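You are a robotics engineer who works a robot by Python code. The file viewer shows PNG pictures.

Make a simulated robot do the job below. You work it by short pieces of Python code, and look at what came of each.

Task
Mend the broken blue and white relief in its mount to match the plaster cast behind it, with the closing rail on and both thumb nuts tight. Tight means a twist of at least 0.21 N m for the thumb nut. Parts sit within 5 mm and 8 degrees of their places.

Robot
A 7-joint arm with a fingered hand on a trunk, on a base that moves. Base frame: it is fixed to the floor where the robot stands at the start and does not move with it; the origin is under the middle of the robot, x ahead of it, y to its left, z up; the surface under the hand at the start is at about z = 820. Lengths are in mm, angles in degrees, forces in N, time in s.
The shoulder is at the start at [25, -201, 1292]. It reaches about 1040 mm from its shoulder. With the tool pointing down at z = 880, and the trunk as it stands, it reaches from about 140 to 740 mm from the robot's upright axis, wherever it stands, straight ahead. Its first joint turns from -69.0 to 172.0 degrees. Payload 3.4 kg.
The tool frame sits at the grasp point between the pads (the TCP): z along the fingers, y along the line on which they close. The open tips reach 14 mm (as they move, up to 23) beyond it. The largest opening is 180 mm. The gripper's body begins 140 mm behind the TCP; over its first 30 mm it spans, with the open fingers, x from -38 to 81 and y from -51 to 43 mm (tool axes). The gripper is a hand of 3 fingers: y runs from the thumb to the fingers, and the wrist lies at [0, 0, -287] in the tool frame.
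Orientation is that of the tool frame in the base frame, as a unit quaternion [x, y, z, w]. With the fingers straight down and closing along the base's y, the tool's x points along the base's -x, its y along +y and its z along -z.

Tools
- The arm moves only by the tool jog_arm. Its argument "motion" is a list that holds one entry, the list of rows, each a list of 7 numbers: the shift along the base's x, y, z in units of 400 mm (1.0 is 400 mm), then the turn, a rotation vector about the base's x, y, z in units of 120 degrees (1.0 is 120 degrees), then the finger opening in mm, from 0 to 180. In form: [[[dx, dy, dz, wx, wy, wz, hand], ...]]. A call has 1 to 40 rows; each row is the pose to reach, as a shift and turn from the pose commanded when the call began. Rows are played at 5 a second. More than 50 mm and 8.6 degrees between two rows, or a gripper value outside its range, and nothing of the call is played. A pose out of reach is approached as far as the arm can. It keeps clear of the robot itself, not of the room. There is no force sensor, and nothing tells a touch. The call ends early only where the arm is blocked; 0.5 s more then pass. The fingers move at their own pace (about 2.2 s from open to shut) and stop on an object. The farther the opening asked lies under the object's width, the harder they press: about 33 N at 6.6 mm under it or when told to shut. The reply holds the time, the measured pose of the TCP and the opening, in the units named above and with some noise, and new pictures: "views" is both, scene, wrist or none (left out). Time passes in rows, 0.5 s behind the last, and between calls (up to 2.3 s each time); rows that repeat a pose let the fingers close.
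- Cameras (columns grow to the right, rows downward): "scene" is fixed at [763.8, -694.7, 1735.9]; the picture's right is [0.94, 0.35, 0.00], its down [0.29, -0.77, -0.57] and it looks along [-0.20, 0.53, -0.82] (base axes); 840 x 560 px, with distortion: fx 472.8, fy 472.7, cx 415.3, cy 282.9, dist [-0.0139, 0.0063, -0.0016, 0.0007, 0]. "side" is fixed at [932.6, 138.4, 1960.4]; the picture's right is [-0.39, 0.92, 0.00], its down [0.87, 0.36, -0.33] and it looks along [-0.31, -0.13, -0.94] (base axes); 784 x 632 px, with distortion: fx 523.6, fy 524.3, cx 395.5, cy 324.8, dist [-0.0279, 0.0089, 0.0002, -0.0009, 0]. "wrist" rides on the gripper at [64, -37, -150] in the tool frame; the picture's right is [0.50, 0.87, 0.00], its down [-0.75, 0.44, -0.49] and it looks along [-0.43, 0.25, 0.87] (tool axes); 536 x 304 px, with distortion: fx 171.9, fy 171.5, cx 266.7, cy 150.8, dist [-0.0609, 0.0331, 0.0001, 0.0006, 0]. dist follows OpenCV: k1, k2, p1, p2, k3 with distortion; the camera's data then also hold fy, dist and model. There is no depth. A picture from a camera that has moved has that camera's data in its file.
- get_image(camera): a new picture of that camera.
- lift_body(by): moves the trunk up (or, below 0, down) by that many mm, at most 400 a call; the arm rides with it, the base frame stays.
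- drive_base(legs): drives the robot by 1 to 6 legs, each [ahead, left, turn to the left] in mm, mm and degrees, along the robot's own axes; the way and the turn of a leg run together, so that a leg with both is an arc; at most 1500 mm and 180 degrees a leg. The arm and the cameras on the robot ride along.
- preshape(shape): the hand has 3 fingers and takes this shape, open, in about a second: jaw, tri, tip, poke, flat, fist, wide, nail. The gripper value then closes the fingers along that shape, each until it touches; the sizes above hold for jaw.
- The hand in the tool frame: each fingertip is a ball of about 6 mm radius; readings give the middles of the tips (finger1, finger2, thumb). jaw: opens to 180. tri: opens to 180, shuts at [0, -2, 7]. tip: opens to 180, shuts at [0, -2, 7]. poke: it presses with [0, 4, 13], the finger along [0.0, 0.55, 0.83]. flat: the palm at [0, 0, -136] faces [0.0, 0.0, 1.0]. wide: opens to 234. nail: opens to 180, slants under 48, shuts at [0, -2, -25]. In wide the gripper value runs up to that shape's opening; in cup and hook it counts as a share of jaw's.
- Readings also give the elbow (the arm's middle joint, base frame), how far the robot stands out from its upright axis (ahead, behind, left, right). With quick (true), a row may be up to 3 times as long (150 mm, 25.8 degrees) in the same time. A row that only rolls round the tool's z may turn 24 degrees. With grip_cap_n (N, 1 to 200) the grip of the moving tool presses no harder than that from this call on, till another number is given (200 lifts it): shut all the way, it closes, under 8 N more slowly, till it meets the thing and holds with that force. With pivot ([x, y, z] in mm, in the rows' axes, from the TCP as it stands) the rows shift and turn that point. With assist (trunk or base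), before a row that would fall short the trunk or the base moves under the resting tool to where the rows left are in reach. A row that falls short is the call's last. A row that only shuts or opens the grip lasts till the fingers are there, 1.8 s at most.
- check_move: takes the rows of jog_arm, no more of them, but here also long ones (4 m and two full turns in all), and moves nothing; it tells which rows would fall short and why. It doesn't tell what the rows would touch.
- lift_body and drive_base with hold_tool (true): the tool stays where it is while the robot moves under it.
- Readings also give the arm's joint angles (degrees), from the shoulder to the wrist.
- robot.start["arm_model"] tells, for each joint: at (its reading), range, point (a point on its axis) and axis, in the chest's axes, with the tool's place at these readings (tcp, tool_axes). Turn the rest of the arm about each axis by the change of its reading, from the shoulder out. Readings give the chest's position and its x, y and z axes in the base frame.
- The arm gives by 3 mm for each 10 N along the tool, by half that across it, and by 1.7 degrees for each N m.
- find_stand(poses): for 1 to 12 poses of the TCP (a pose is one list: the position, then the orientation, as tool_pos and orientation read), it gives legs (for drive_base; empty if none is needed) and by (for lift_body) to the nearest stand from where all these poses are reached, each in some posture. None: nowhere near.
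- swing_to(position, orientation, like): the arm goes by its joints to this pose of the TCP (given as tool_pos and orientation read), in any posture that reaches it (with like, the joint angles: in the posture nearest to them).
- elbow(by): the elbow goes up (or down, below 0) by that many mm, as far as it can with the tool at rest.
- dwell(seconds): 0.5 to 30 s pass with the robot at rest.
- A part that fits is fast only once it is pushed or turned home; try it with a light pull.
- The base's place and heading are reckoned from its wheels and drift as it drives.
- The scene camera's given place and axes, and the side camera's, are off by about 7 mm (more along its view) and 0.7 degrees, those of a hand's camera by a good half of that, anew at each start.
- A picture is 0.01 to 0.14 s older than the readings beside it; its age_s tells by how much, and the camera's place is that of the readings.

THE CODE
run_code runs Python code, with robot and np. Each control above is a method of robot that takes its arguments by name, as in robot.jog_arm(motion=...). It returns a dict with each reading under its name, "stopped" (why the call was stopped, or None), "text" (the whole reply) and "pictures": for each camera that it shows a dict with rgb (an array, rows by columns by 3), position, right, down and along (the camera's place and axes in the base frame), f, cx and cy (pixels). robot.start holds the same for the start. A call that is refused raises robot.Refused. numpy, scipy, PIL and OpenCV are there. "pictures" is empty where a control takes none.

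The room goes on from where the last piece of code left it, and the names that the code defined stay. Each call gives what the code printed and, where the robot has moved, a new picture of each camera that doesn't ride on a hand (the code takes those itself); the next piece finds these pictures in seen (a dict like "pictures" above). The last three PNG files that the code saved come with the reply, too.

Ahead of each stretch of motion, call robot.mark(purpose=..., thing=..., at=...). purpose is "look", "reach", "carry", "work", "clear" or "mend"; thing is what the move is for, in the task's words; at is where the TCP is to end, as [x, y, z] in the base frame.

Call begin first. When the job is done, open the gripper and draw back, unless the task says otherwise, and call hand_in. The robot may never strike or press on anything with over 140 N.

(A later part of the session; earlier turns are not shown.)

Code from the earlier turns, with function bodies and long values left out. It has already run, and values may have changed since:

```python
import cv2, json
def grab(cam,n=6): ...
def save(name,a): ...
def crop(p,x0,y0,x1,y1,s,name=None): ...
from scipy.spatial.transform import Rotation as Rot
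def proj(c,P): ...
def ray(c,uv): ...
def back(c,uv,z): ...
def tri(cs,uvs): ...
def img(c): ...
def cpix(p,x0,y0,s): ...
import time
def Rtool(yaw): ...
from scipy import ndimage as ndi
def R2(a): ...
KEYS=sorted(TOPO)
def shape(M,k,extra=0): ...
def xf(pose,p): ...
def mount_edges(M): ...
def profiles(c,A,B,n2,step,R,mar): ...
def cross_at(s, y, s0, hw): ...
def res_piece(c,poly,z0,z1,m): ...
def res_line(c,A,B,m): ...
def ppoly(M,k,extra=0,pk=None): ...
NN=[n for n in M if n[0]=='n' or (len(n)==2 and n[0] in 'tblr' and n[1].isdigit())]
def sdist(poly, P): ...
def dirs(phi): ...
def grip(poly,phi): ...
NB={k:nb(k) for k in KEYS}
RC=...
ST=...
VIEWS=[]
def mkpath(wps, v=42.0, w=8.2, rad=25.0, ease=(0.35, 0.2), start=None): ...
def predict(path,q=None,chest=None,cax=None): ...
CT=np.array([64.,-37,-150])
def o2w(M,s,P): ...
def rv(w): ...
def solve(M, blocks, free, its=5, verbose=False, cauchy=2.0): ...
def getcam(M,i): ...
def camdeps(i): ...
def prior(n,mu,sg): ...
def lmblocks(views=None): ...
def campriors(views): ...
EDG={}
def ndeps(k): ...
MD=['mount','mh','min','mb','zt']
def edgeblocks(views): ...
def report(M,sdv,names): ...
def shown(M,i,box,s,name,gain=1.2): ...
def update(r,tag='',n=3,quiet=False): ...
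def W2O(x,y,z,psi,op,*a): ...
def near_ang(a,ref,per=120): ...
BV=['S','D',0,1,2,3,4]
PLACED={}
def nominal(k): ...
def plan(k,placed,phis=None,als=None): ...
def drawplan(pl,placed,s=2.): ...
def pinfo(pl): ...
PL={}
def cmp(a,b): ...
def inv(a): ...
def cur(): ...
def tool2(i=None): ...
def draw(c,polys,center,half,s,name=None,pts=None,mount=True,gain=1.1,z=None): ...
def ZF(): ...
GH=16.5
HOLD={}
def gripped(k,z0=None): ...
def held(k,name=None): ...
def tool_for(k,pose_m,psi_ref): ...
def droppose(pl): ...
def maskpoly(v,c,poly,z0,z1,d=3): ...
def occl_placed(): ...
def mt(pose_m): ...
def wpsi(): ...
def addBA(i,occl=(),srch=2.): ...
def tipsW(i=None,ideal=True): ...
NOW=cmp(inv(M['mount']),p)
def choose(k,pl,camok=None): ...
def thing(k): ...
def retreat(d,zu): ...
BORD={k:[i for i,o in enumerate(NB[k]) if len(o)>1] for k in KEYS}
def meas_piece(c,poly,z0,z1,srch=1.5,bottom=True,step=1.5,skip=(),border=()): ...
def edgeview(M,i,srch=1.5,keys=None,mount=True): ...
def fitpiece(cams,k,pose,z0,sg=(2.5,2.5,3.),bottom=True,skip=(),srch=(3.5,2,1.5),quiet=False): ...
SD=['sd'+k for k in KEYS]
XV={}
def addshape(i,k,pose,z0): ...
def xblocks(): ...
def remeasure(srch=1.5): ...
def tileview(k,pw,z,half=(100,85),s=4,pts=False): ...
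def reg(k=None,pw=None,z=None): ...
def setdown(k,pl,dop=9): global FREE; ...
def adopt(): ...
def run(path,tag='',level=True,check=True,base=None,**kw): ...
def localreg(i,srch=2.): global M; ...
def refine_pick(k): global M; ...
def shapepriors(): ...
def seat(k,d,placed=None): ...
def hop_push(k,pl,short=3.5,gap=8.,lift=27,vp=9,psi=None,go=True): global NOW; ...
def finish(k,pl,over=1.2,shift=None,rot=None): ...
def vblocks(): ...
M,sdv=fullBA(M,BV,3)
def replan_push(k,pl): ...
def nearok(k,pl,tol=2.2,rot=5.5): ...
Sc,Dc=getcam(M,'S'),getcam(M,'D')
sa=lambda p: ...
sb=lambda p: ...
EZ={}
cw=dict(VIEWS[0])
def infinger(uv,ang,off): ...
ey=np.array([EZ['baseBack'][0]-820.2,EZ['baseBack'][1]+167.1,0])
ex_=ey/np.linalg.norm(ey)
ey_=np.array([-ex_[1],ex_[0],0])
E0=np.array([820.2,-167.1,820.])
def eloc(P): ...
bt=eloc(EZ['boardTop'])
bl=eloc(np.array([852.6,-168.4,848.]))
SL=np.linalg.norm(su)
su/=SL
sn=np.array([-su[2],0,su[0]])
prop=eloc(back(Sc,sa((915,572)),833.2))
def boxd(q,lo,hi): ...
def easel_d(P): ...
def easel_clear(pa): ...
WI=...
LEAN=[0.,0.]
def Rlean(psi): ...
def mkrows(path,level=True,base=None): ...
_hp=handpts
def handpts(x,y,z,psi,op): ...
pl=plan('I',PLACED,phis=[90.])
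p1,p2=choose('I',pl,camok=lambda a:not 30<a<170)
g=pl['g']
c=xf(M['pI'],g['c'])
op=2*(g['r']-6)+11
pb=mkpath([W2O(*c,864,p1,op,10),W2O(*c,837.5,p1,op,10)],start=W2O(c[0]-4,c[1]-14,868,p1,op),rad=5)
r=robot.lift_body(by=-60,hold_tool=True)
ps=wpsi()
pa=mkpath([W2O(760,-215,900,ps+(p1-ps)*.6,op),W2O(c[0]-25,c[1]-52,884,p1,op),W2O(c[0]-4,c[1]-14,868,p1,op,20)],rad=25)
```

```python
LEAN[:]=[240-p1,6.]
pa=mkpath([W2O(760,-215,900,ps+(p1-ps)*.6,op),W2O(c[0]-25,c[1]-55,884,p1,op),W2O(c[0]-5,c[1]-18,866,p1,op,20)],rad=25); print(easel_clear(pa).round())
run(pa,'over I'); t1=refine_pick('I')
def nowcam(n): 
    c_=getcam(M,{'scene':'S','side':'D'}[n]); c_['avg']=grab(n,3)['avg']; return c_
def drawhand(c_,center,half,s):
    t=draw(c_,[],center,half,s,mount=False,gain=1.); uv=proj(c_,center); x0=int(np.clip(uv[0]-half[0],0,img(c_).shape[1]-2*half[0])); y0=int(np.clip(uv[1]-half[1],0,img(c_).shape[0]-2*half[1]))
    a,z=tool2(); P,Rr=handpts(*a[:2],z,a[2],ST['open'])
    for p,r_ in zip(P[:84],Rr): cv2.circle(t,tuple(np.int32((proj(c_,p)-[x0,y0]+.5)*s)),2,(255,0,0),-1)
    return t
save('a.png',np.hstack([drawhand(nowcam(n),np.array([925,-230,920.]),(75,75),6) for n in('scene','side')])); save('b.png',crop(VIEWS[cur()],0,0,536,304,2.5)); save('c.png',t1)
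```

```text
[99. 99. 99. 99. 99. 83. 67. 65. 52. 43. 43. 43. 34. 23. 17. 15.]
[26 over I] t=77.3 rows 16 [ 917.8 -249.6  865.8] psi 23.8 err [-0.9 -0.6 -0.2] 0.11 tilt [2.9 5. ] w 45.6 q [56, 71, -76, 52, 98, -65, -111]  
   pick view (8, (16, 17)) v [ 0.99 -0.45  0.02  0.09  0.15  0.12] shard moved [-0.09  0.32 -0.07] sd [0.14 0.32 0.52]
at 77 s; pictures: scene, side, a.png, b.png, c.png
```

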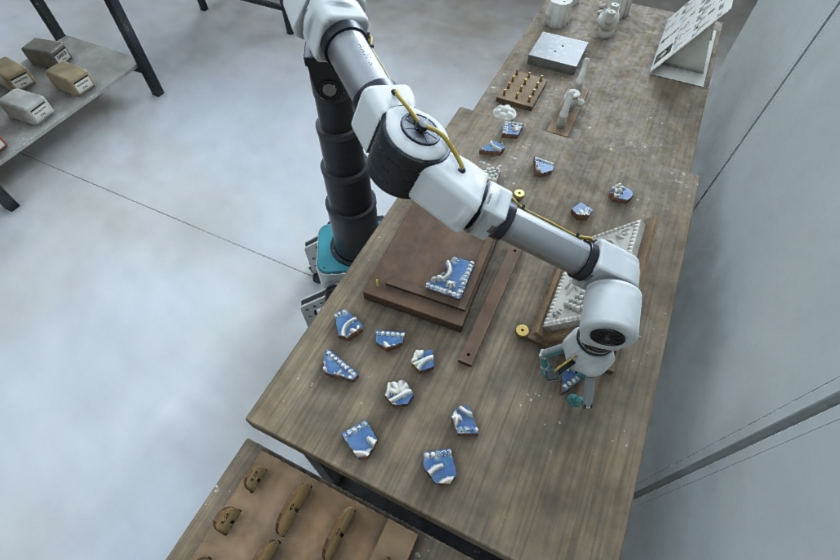

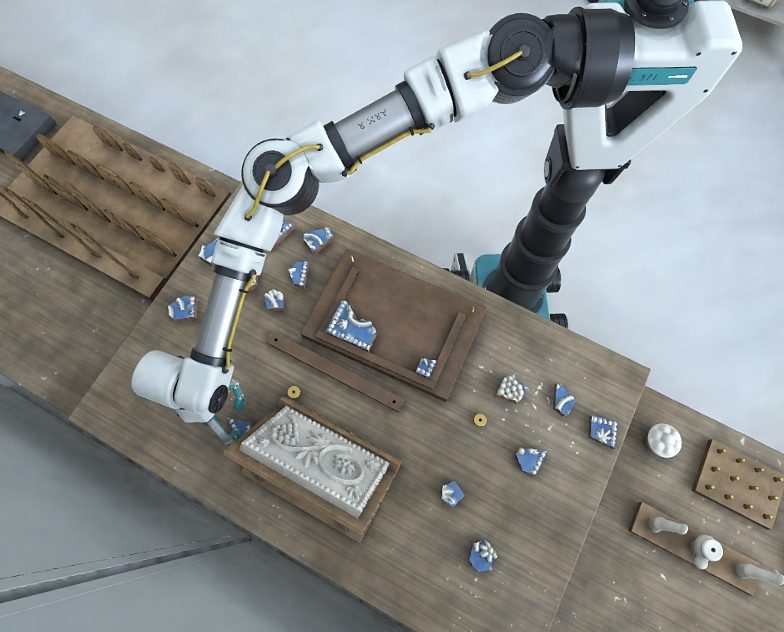

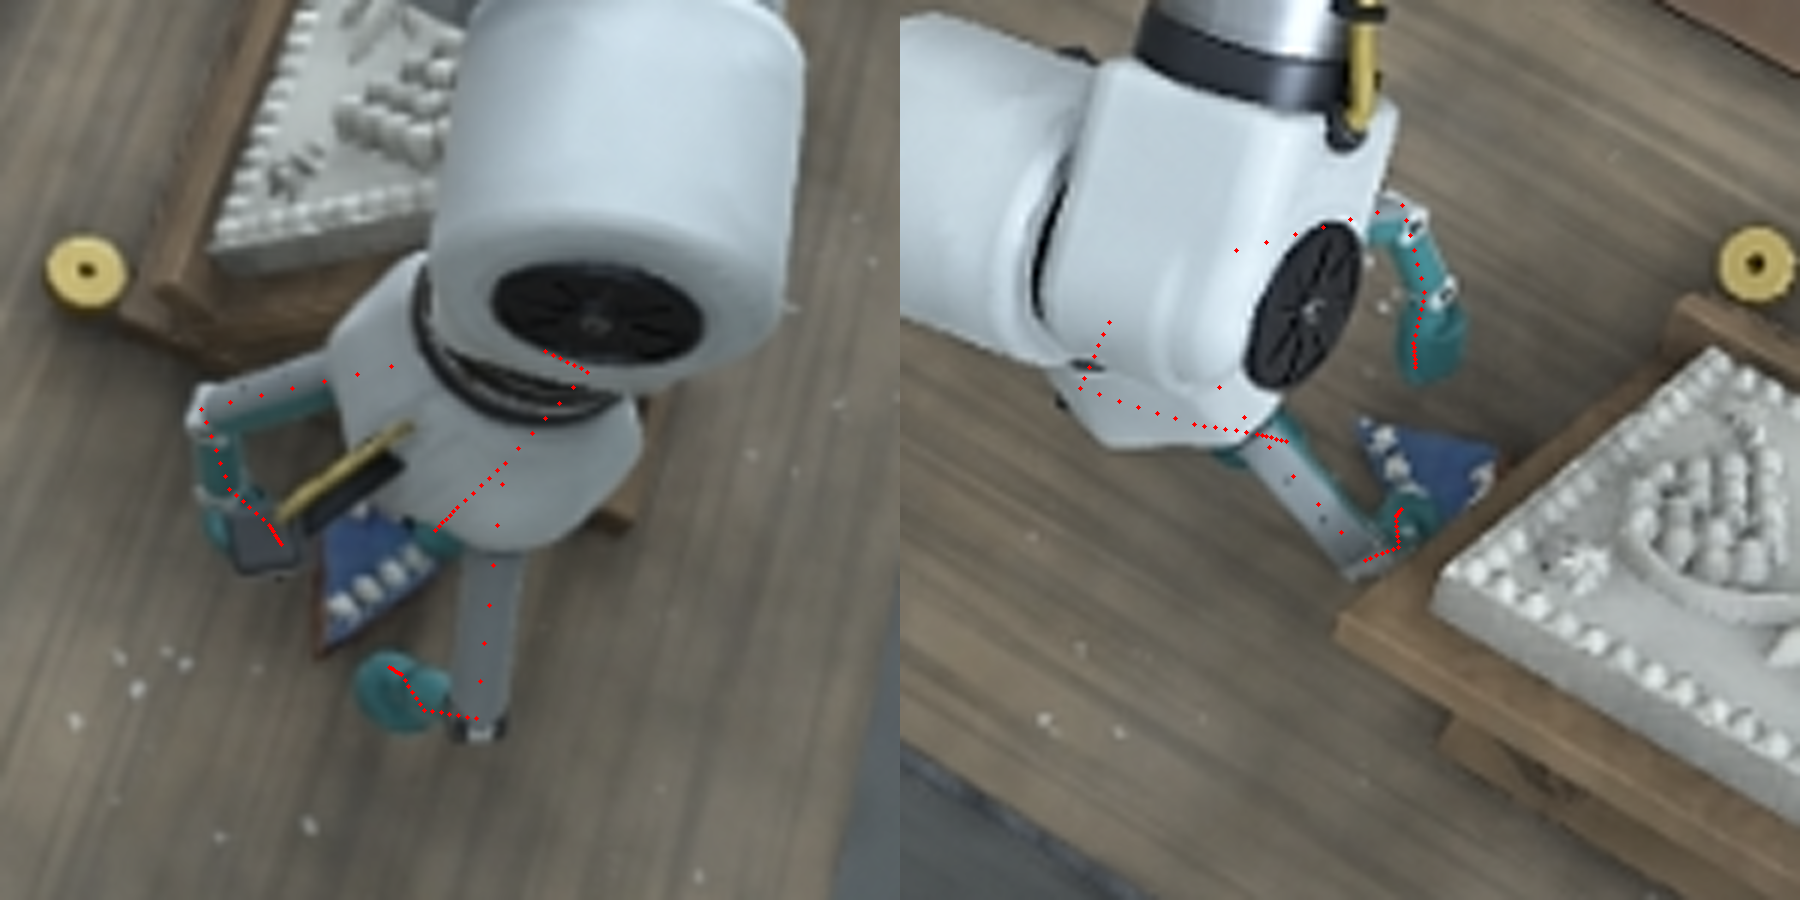

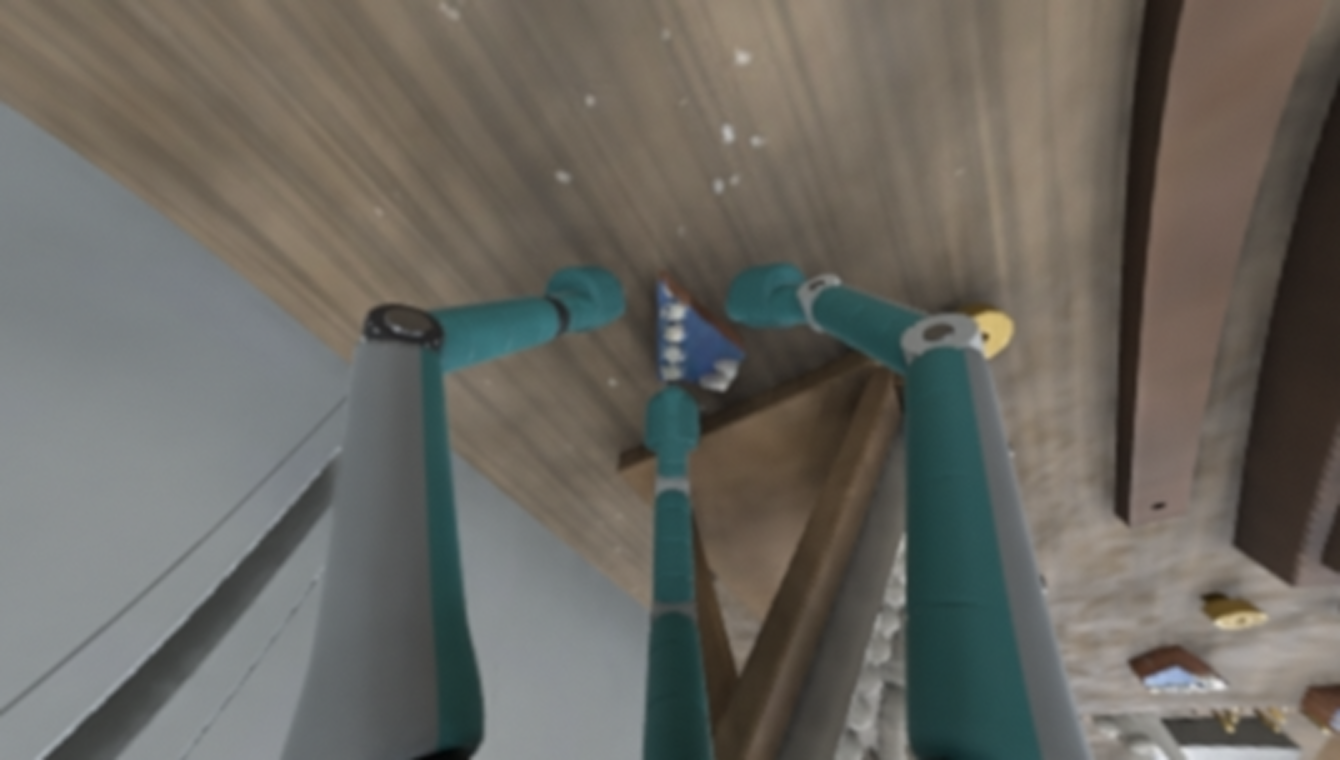

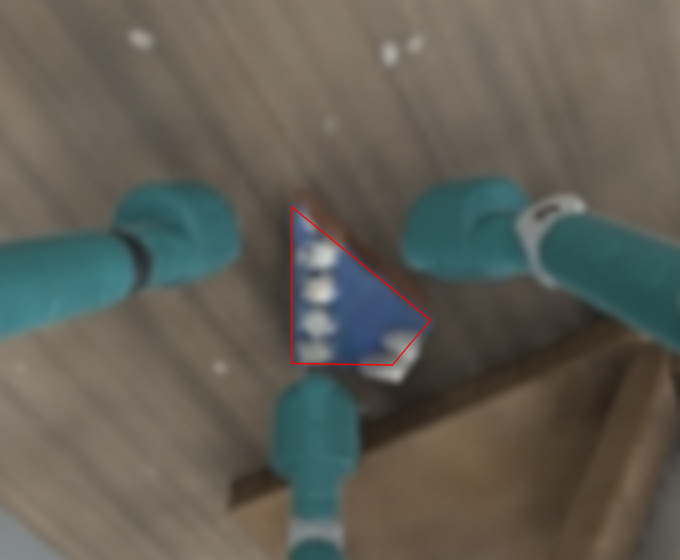

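```python
g=grip(shape(M,'I'),90.); c=xf(M['pI'],g['c'])-.7*R2(60)@[1,0]; psi=near_ang(90+M['pI'][2]-30,wpsi()); z=M['zt'][0]+GH+.8
pa=mkpath([W2O(*c,860,psi,op,10),W2O(*c,z,psi,op,9)],rad=4); pa=np.vstack([pa,pa[-1],np.r_[pa[-1][:4],2*(g['r']-6)-18]]); print(easel_clear(pa).round())
assert easel_clear(pa).min()>4.5
run(pa,'I gripped',grip_cap_n=10); p=gripped('I'); print(np.linalg.norm(ST['tips'][:,:2],axis=1),g['r']); t1=draw(getcam(M,cur()),[(xf(p,shape(M,'I')),M['zt'][0]+M['th'][0],(255,0,0))],np.r_[p[:2],820],(100,85),4,pts=ST['ms'][0][:,3:5])
t=tool_for('I',droppose(pl),p2); a,z0_=tool2(); ps=wpsi(); o=ST['open']
pa=mkpath([W2O(a[0]-1,a[1]-3,z0_+12,ps,o,10),W2O(a[0]-25,a[1]-45,885,ps,o,25),W2O(750,-200,908,ps+(t[2]-ps)*.4,o),W2O(*t[:2],897,t[2],o)],rad=25); print(easel_clear(pa).round())
print(robot.check_move(motion=[mkrows(pa)])['text']); save('a.png',t1)
```

```text
[14. 11.  5.  6.  9. 10. 11. 12. 12.]
[27 I gripped] t=79.9 rows 9 [ 922.2 -229.7  836.1] psi 23.7 err [-1.2  1.5 -1.1] 0.07 tilt [3.2 5.3] w 32.2 q [54, 67, -76, 50, 98, -63, -111]  
   fit I n [[0, 14, 0, 0]] d [-2.6  -0.38 -3.  ] sd [0.45 2.47 1.05]
[21.4848784  20.03521899 19.901005  ] 23.794486168653265
[14. 13. 14. 20. 33. 43. 49. 49. 62. 80. 91. 99. 99. 99. 99. 99. 99.]
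every row is in reach
fingertips at the last pose, as now bent (base frame): [[608.0, 22.0, 888.0], [628.0, 53.0, 891.0], [644.0, 24.0, 889.0]]
at 80 s; pictures: scene, side, a.png
```

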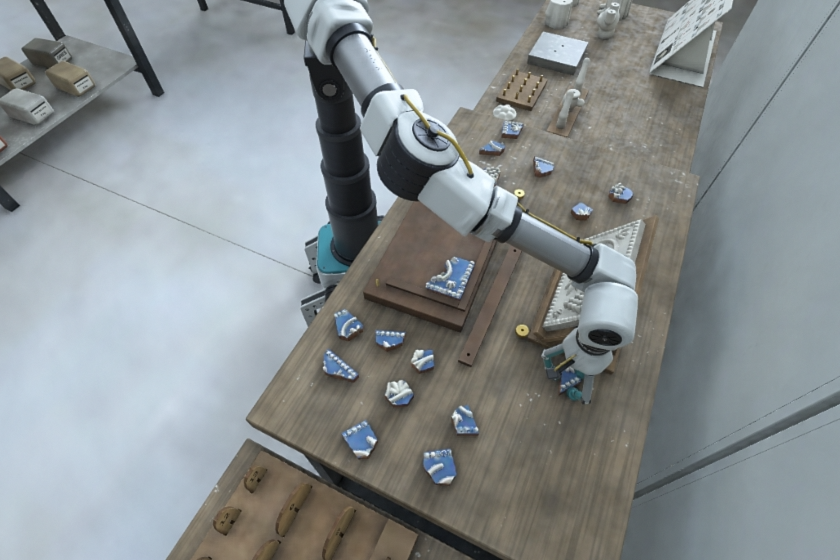

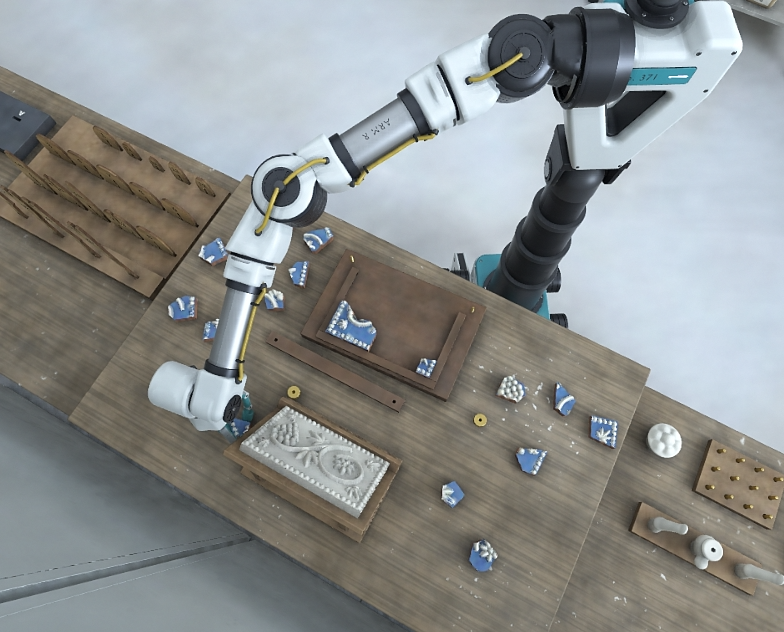

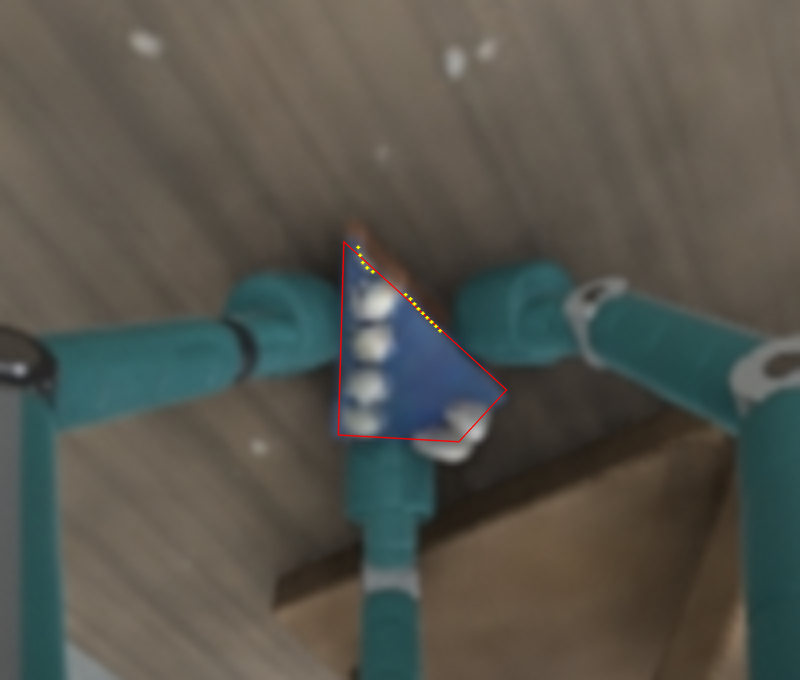

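```python
HOLD['rel']=cmp(inv(tool2()[0]),M['pI']+[-1.5,0,-.5]); t=tool_for('I',droppose(pl),p2)
pa=mkpath([W2O(a[0]-1,a[1]-3,z0_+12,ps,o,10),W2O(a[0]-25,a[1]-45,885,ps,o,25),W2O(750,-200,908,ps+(t[2]-ps)*.4,o),W2O(*t[:2],897,t[2],o)],rad=25)
robot.mark(purpose='carry',thing=thing('I')+' to the mount',at=[float(x) for x in W2O(t[0],t[1],ZF()+GH,0,0)[:3]])
run(pa,'I over mount'); t,z=tool2(); reg('I',cmp(t,HOLD['rel']),z-HOLD['dz']); p,z=held('I'); t1=tileview('I',p,z,pts=True,s=6)
pq,_=fitpiece([getcam(M,cur())],'Q',mt(PLACED['Q']),ZF(),bottom=False,sg=(1,1,1.5)); print(cmp(inv(M['mount']),pq)-nominal('Q')); save('a.png',t1)
```

```text
[28 I over mount] t=84.6 rows 17 [626.1  33.7 897.2] psi 58.8 err [-0.6  0.9  0.2] 0.12 tilt [-0.5  5.9] w 32.3 q [43, 92, -82, 138, 61, -58, -72]  
   reg (6, (0, 397)) [ 0.52  1.36 -0.22 -0.26  0.15  0.32]
   fit I n [[3, 13, 21, 0]] d [-0.89 -0.79 -5.31] sd [0.17 0.22 0.41]
   fit Q n [[0, 0, 7, 2]] d [-0.28  0.94 -0.68] sd [0.69 0.36 1.45]
[-0.2671203   3.68067668 -0.87685484]
at 85 s; pictures: scene, side, a.png
```

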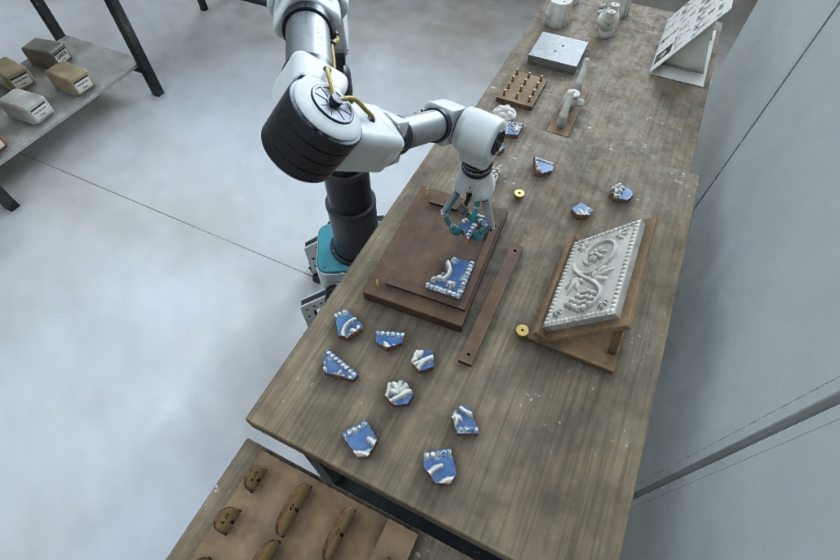

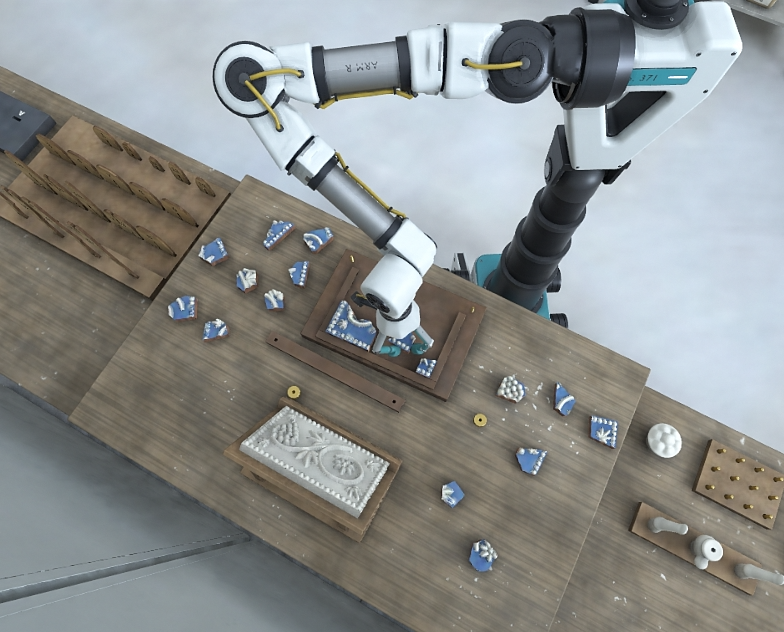

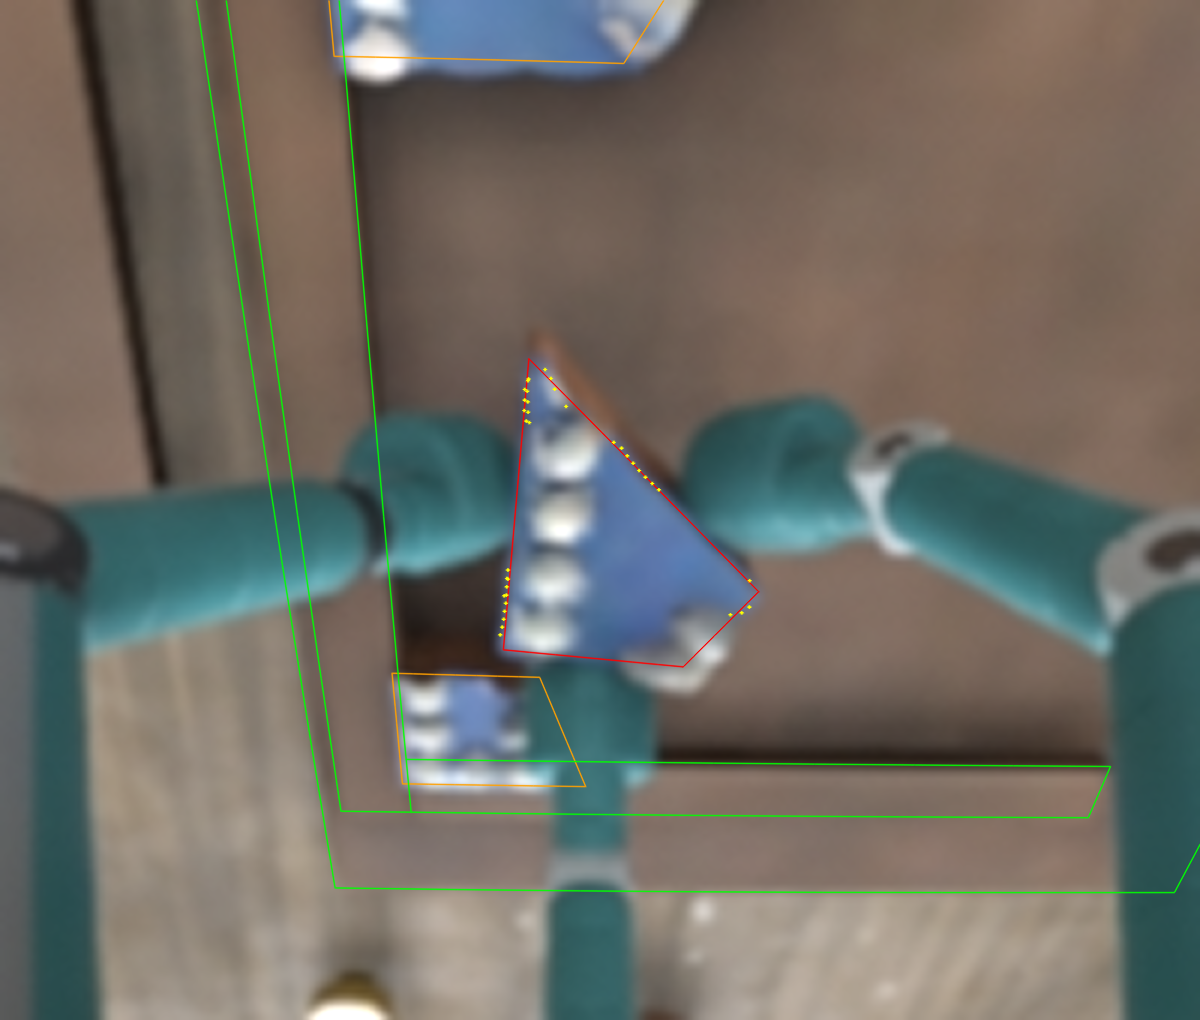

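```python
shown(M,28,(0,0,536,304),3,'a.png',1.4); shown(M,21,(0,0,536,304),3,'b.png',1.4)
for i in(28,21,23,17,8):
    c_=getcam(M,i); ME=mount_edges(M); print(i,{nm:(len(e),np.median(res_line(c_,*ME[nm][:2],e)).round(1)) for nm,e in EDG[i]['m'].items()})
```

```text
28 {'board1t': (288, np.float64(-0.1)), 'board2t': (26, np.float64(0.1)), 'far1t': (80, np.float64(0.2)), 'left2t': (3, np.float64(0.2))}
21 {'board1t': (271, np.float64(0.1)), 'board2t': (29, np.float64(0.3)), 'far1t': (50, np.float64(-1.6)), 'left0t': (6, np.float64(0.6)), 'left2t': (8, np.float64(-0.7))}
23 {'board2t': (33, np.float64(0.2)), 'board3t': (139, np.float64(-0.0)), 'far3t': (220, np.float64(0.0))}
17 {'board0t': (40, np.float64(0.3)), 'board1t': (69, np.float64(0.0)), 'board2t': (7, np.float64(-0.1)), 'board3t': (33, np.float64(0.2)), 'far1t': (49, np.float64(0.2)), 'left0t': (10, np.float64(0.1)), 'left0b': (6, np.float64(0.7)), 'right0t': (33, np.float64(0.1)), 'right3t': (2, np.float64(0.1))}
8 {'board0t': (26, np.float64(0.1)), 'board1t': (16, np.float64(0.7)), 'board3t': (28, np.float64(0.3)), 'far0t': (5, np.float64(-0.1)), 'far1t': (19, np.float64(-0.1)), 'left0t': (18, np.float64(0.0)), 'left0b': (20, np.float64(0.6)), 'left2t': (5, np.float64(-0.1)), 'right0t': (49, np.float64(-0.1)), 'right3t': (3, np.float64(-0.3))}
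at 85 s; pictures: a.png, b.png
```

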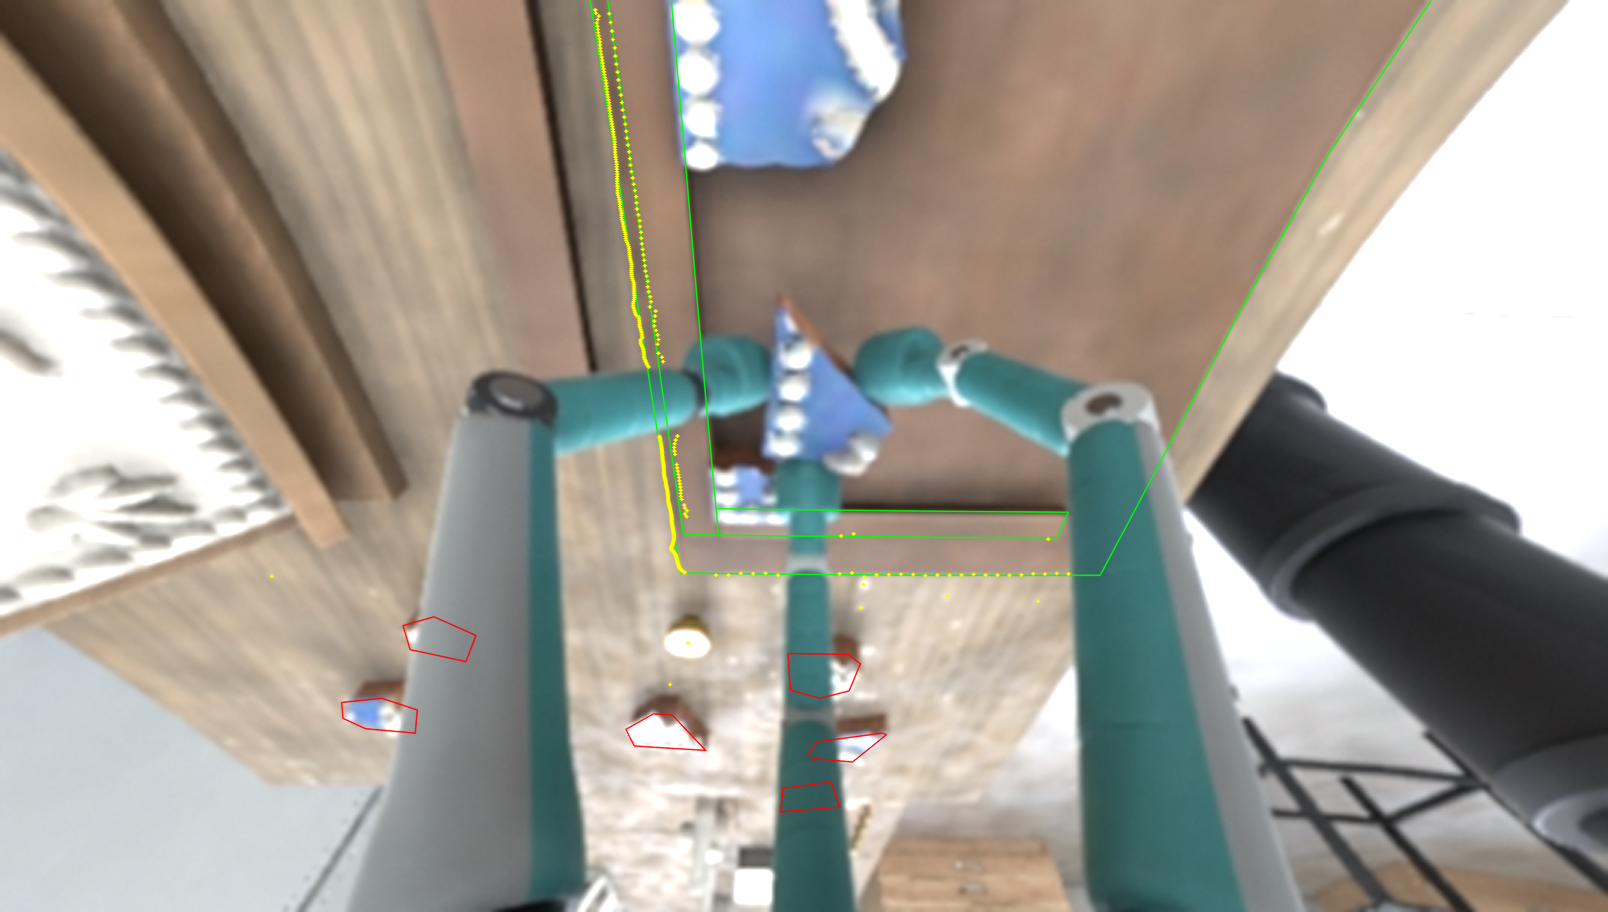

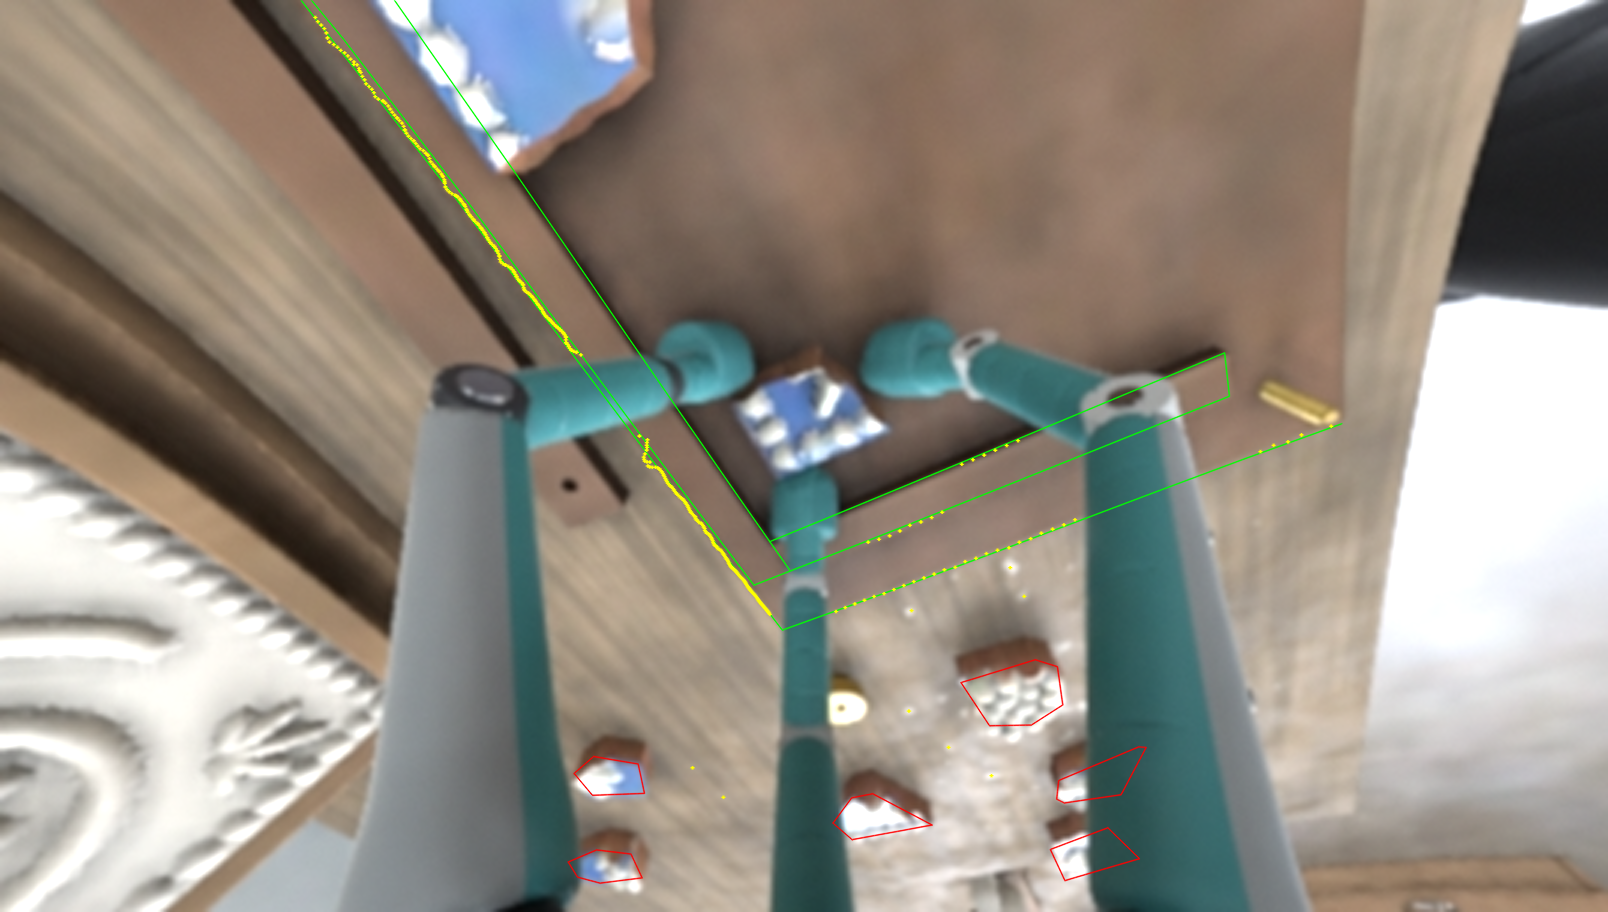

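```python
def meas_line2(c,A,B,n2,srch,sign,chroma=False):
    hw=c.get('hw',1.5); L=np.linalg.norm(B-A); n=max(1,int(L/30)); out=[]
    for a,b in zip(np.linspace(0,1,n+1)[:-1],np.linspace(0,1,n+1)[1:]):
        Pa,Pb=A+(B-A)*a,A+(B-A)*b; d=(Pa+Pb)/2-c['position']
        if d@c['along']/np.linalg.norm(d)<.5 or -d[2]/np.linalg.norm(d)<.45: continue
        r=profiles(c,Pa,Pb,n2,5,hw+srch+.5,2.5)
        if r is None: continue
        t,P,uv,nn,s,pr,ok=r
        for j in np.nonzero(ok)[0]:
            p=pr[j]
            if (p[:,2]-p[:,0]).max()>15 or p.mean(1).max()>190: continue
            y=900*(p[:,0]-p[:,1])/(p[:,0]+p[:,1]+20) if chroma else p.mean(1)
            g=-np.gradient(ndi.gaussian_filter1d(y,2)); g[np.abs(s)>srch]=0; sg=sign or np.sign(g[np.abs(g).argmax()]); cr=cross_at(s,y*sg,s[(g*sg).argmax()],hw)
            if cr is None or cr[1]-cr[2]<(14 if chroma else 6): continue
            out.append((a+(b-a)*t[j],*(uv[j]+cr[0]*nn[j]),*nn[j],min(1,(cr[1]-cr[2])/(40 if chroma else 22))))
    return np.array(out).reshape(-1,6)
def meas_mount2(c,M,srch):
    out={};ME=mount_edges(M)
    for nm,(A,B,n2,h) in ME.items():
        if nm[-1]=='b': continue
        facing=(c['position'][:2]-A[:2])@n2>0; m=meas_line2(c,A,B,n2,srch,1,chroma=(nm[0]=='b' and not facing))
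        if not len(m): continue
        P=A+(B-A)*m[:,:1]; off=lambda d:((proj(c,P+d)-proj(c,P))*m[:,3:5]).sum(1); ok=np.ones(len(m),bool)
        if facing: ok&=off([0,0,-h])>4.2
        if nm=='far1t': ok&=off(np.r_[n2*(M['mb'][0]-M['min'][2]),-h])>5
        if nm=='board1t': ok&=off(np.r_[-n2*(M['mb'][0]-M['min'][2]),M['mh'][1]])<-5
        if nm=='far3t': L=np.linalg.norm(B-A); ok&=(m[:,0]*L>22)&((1-m[:,0])*L>22)
        if ok.sum()>2: out[nm]=m[ok]
    return out
_ev=edgeview
def edgeview(M,i,srch=1.5,keys=None,mount=True):
    if isinstance(i,str): return _ev(M,i,srch,keys,mount)
    _ev(M,i,srch,keys,False); c=getcam(M,i); EDG[i]['m']=meas_mount2(c,M,srch); return sum(len(m) for m in EDG[i]['p'].values()),sum(len(m) for m in EDG[i]['m'].values())
def meas_placed(i,srch):
    v=VIEWS[i]; c=getcam(M,i); pls=v.get('placed',[]); EDG[i]['q']={}
    if v.get('extra') is not None:
        q=maskpoly(v,c,*v['extra'],d=1)
        if q is not None: c['mask']=c['mask']|q
    for k in pls:
        p=xf(mt(M['m'+k]),shape(M,k)); d=np.r_[p.mean(0),ZF()]-c['position']
        if d@c['along']/np.linalg.norm(d)<.5 or -d[2]/np.linalg.norm(d)<.6: continue
        e=meas_piece(c,p,ZF(),ZF()+M['th'][0],srch=srch,bottom=False,step=3,skip=[j for j,o in enumerate(NB[k]) if o in pls or o==v.get('touch')],border=BORD[k])
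        if len(e)>2: EDG[i]['q'][k]=e
    return sum(len(e) for e in EDG[i]['q'].values())
_eb=edgeblocks
def edgeblocks(views):
    B=_eb(views)
    for i in views:
        for k,e in EDG[i].get('q',{}).items(): B.append((camdeps(i)+ndeps(k)+['m'+k,'mount','mh','zt','th','bias'],(lambda m,i=i,k=k,e=e:(res_piece(getcam(m,i),xf(cmp(m['mount'],m['m'+k]),shape(m,k)),m['zt'][0]+m['mh'][0],m['zt'][0]+m['mh'][0]+m['th'][0],e)+m['bias'][2])*e[:,7]/.55),True))
    return B
_ab=addBA
def addBA(i,occl=(),srch=2.):
    n=_ab(i,occl,srch); return n[0],n[1],meas_placed(i,srch)
def reg(k=None,pw=None,z=None,touch=False):
    v=VIEWS[cur()]; v['extra']=(xf(pw,shape(M,k)),z,z+24) if k else None; v['touch']=k if touch else None; v['placed']=[j for j in PLACED if j!=k]
    v['occl']=occl_placed()+([v['extra']] if k else []); localreg(cur(),2.5)
def sync():
    for k in PLACED: PLACED[k]=M['m'+k].copy()
def fullBA(M,views,its=4,verbose=True):
    free=['S','D','W','zt','th','hz','bias','size','gap']+MD+NN+SD+['p'+k for k in KEYS]+['m'+k for k in PLACED]+[n for n in M if n[0] in 'Lx']+['v%d'%i for i in views if not isinstance(i,str)]+[n for n in M if n[:2]=='st' and n[2:].isdigit() and n!='st0']
    return solve(M,lmblocks(views)+edgeblocks(views)+campriors(views)+shapepriors()+vblocks()+xblocks()+[prior('m'+k,PLACED[k],[2,2,2]) for k in PLACED],free,its,verbose)
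for k in PLACED: M['m'+k]=PLACED[k].copy()
for i,v in enumerate(VIEWS):
    v['placed']=[k for k,j in(('K',9),('J',17),('Q',23)) if i>=j]
    if v.get('occl') and i in(14,15,16,20,21,22,28): v['extra']=v['occl'][-1]
    if i==16: v['touch']='J'
for i in(9,10,15,20,21,22,23,24,28):
    if i not in BV: BV.append(i)
for i in(10,24): VIEWS[i]['occl']=[(xf(mt(PLACED[k]),shape(M,k)),ZF(),ZF()+24) for k in VIEWS[i]['placed']]
addshape(28,'I',p,z); XV.pop((9,'K'),None); M.pop('x9K',None); XV.pop((17,'J'),None); M.pop('x17J',None)
t0=time.time()
for rep in range(2): remeasure(2.5 if rep==0 else 1.5); M,sdv=fullBA(M,BV,2+rep); sync()
report(M,sdv,['W','st1','st2','bias','size','mount','mh','min','mb']); print({i:M['v%d'%i].round(1).tolist() for i in BV[2:]}); print({k:(PLACED[k]-nominal(k)).round(2) for k in PLACED},time.time()-t0)
adopt(); p,z=held('I'); save('a.png',tileview('I',p,z,pts=True,s=6))
```

```text
0 6540 0.701 2.315
1 6540 0.48 0.343
0 6523 0.474 0.418
1 6523 0.472 0.146
2 6523 0.472 0.067
W [-2.68 -2.16 -2.39  0.04 -0.1  -0.63] +- [0.33 0.35 0.4  0.03 0.03 0.06]
st1 [-1.52 -3.39  0.23] +- [0.76 0.75 0.09]
st2 [-1.82 -2.96  0.25] +- [0.77 0.75 0.09]
bias [ 0.01 -0.06  0.  ] +- [0.03 0.03 0.03]
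size [168.87 248.95] +- [0.43 0.49]
mount [667.4  105.86  -1.75] +- [0.74 0.69 0.08]
mh [28.56  8.86] +- [0.11 0.12]
min [169.99 251.82  17.23] +- [0.62 0.24 0.06]
mb [  24.21 -211.09   54.27 -306.18] +- [0.07 0.21 0.15 0.28]
{0: [-0.8, -0.6, -0.4, -0.1, 0.0, 0.0], 1: [-1.1, 0.7, 0.5, -0.0, -0.1, -0.1], 2: [0.8, 0.7, -0.2, 0.0, 0.1, -0.0], 3: [-0.6, -0.4, 0.3, 0.2, -0.0, 0.0], 4: [0.1, 0.2, 0.6, 0.0, 0.0, 0.0], 6: [1.1, -1.2, -0.5, -0.1, -0.1, 0.0], 8: [0.3, 0.3, 0.2, -0.1, 0.0, 0.0], 7: [0.5, -0.2, 0.4, -0.0, -0.1, 0.0], 12: [-0.3, 0.2, 0.5, -0.0, -0.1, -0.2], 14: [-0.4, 0.7, 0.5, -0.0, 0.0, 0.0], 16: [0.5, 0.7, -0.0, 0.1, 0.1, 0.0], 17: [-0.7, -1.2, -0.4, -0.0, 0.1, 0.1], 18: [0.7, -1.0, -0.0, 0.0, -0.1, -0.0], 26: [0.1, -0.4, -0.5, -0.0, 0.0, 0.0], 9: [0.3, -0.1, -0.2, -0.0, -0.0, -0.1], 10: [-1.5, -0.0, 0.1, 0.0, 0.1, -0.1], 15: [-0.4, -0.7, -1.7, -0.0, 0.0, 0.0], 20: [0.3, -0.2, 0.1, -0.1, 0.0, 0.1], 21: [-0.1, 1.1, -0.1, -0.0, 0.0, 0.1], 22: [-0.0, 0.6, 0.3, 0.0, 0.0, -0.1], 23: [-0.1, 1.5, -0.3, 0.0, -0.0, -0.0], 24: [-0.1, -0.1, 0.5, 0.0, -0.0, 0.1], 28: [0.5, -1.2, 0.3, -0.0, 0.0, 0.0]}
{'K': array([ 0.23, -2.03,  0.13]), 'J': array([ 0.19, -2.75,  0.36]), 'Q': array([-0.07,  2.31, -1.11])} 64.61180830001831
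   fit I n [[3, 14, 21, 0]] d [ 0.27  0.33 -0.45] sd [0.16 0.21 0.41]
at 85 s; pictures: a.png
```

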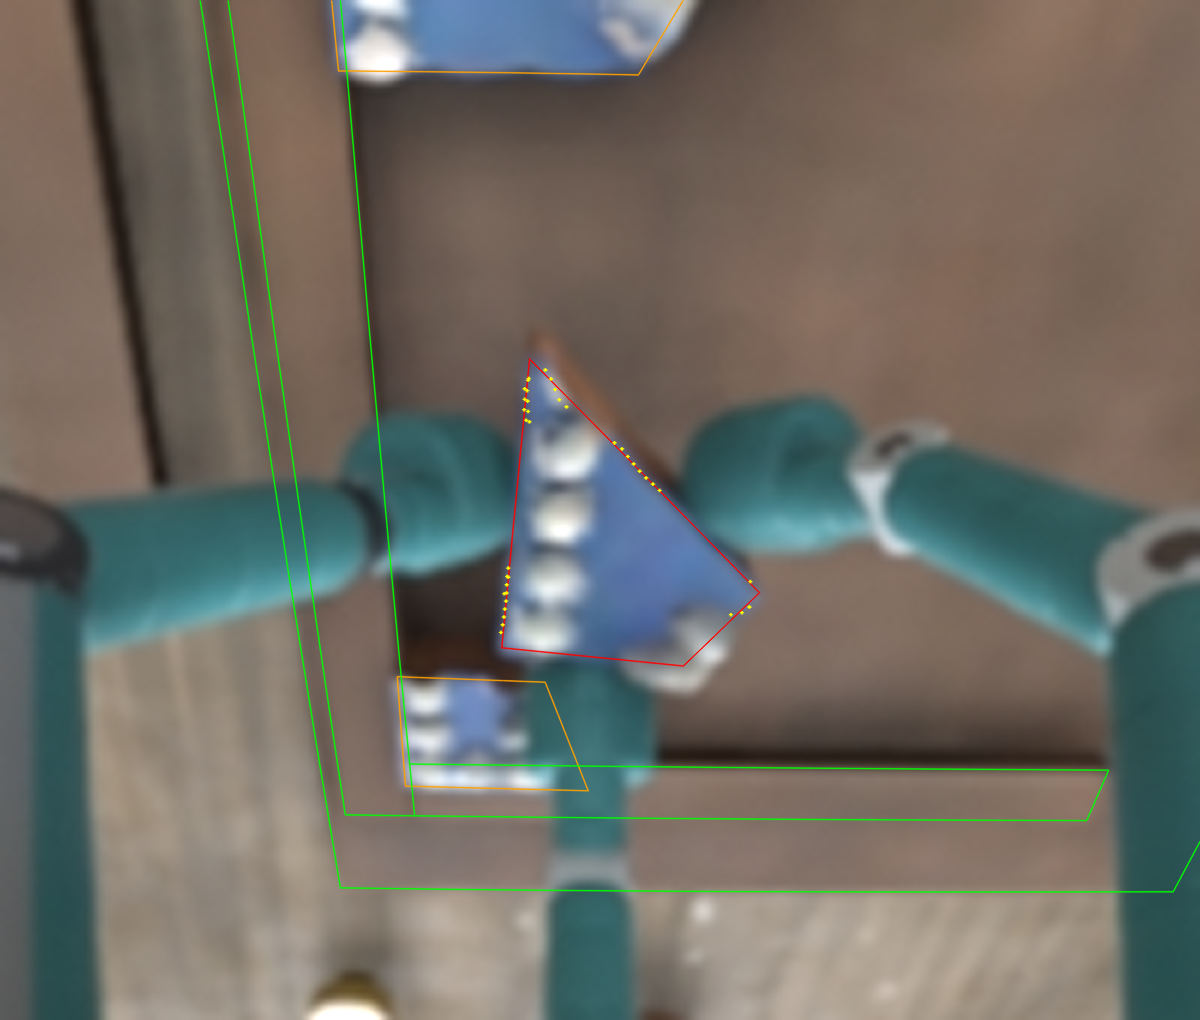

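```python
def look(k,guess,pu,sg=(2,2,2.5)):
    global NOW
    reg(k,mt(guess),ZF(),True); sk=[i for i,o in enumerate(NB[k]) if o in PLACED]
    p,s=fitpiece([getcam(M,cur())],k,mt(guess),ZF(),bottom=False,sg=sg,skip=sk,srch=(4,2.5,1.5)); NOW=cmp(inv(M['mount']),p); NOW[2]=near_ang(NOW[2],0,360); ST['nowsd']=s
    print('   to seat',(seat(k,pu['d'])-NOW).round(1),'vs nominal',(NOW-nominal(k)).round(1),'tips',np.sort(sdist(xf(p,shape(M,k)),tipsW()[:,:2])[0])[:2].round(1)); return tileview(k,p,ZF(),pts=True)
def done(k):
    PLACED[k]=NOW.copy(); M['m'+k]=NOW.copy(); v=VIEWS[cur()]; v['placed']=list(PLACED); v['extra']=None; v['touch']=None; addBA(cur(),v['occl'],1.5)
def push_psi(pu):
    ps=wpsi(); j=ST['q'][6]; want=near_ang(mt(np.r_[0,0,pu['phi']-30])[2],ps,360); C=[]
    for n in range(-4,5):
        p=want+120*n
        if abs(j-(p-ps))<155: C.append((max(abs(p-ps),35)-(65 if n%3==0 else 0),p))
    return min(C)[1]
def slide(k,pl,**kw):
    replan_push(k,pl); t1=hop_push(k,pl,**kw)
    if nearok(k,pl): t2=finish(k,pl); done(k); return np.hstack([t1,t2])
    print('NOT FINISHED'); return t1
t1=setdown('I',pl); LEAN[:]=[0,0]; save('a.png',t1)
save('b.png',slide('I',pl))
```

```text
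[29 I set down] t=87.4 rows 7 [626.5  35.  865.5] psi 64.6 err [-0.4  1.3  0.6] 0.25 tilt [-0.9  6.1] w 41.4 q [40, 89, -84, 134, 58, -55, -77]  
   reg (7, (0, 95), 54) [ 0.99 -0.88 -0.34  0.05  0.09 -0.06]
   fit I n [[3, 19, 24, 0]] d [ 1.63  0.17 -1.3 ] sd [0.15 0.19 0.35]
   free-drop [ 1.5  0.7 -1. ]
I al 48 dist 37 grip phi 90 r 23.8 ang 30 cv 13.3 push r 15.6 phi -130 [2. 2.] [-13.  14.] cl 2.2
[30 I slid] t=90.4 rows 13 [627.9  35.6 867.3] psi 77.5 err [-1.8  0.5 -0.7] -0.12 tilt [ 0.2 -0.1] w 19.0 q [40, 86, -82, 136, 54, -65, -85]  
   reg (4, (0, 103), 43) [ 0.8  -1.11 -0.71  0.04  0.01 -0.02]
   fit I n [[0, 7, 14, 0]] d [ 0.08  1.52 -0.21] sd [0.35 0.42 1.76]
   to seat [2.3 1.1 0.2] vs nominal [-1.9  1.3 -0.2] tips [8.9 9.8]
[31 I home] t=91.3 rows 2 [630.5  35.3 867. ] psi 77.5 err [-1.4 -1.   0.4] -0.07 tilt [ 0.  -0.2] w 18.3 q [40, 85, -82, 135, 55, -65, -85]  
   reg (5, (0, 109), 38) [ 0.88 -0.05 -0.38  0.07 -0.03 -0.02]
   fit I n [[0, 7, 14, 0]] d [-0.16 -0.72  0.13] sd [0.27 0.35 1.07]
   to seat [ 0.1  0.7 -0.1] vs nominal [0.2 1.7 0.1] tips [ 8.4 10.4]
at 91 s; pictures: scene, side, a.png, b.png
```

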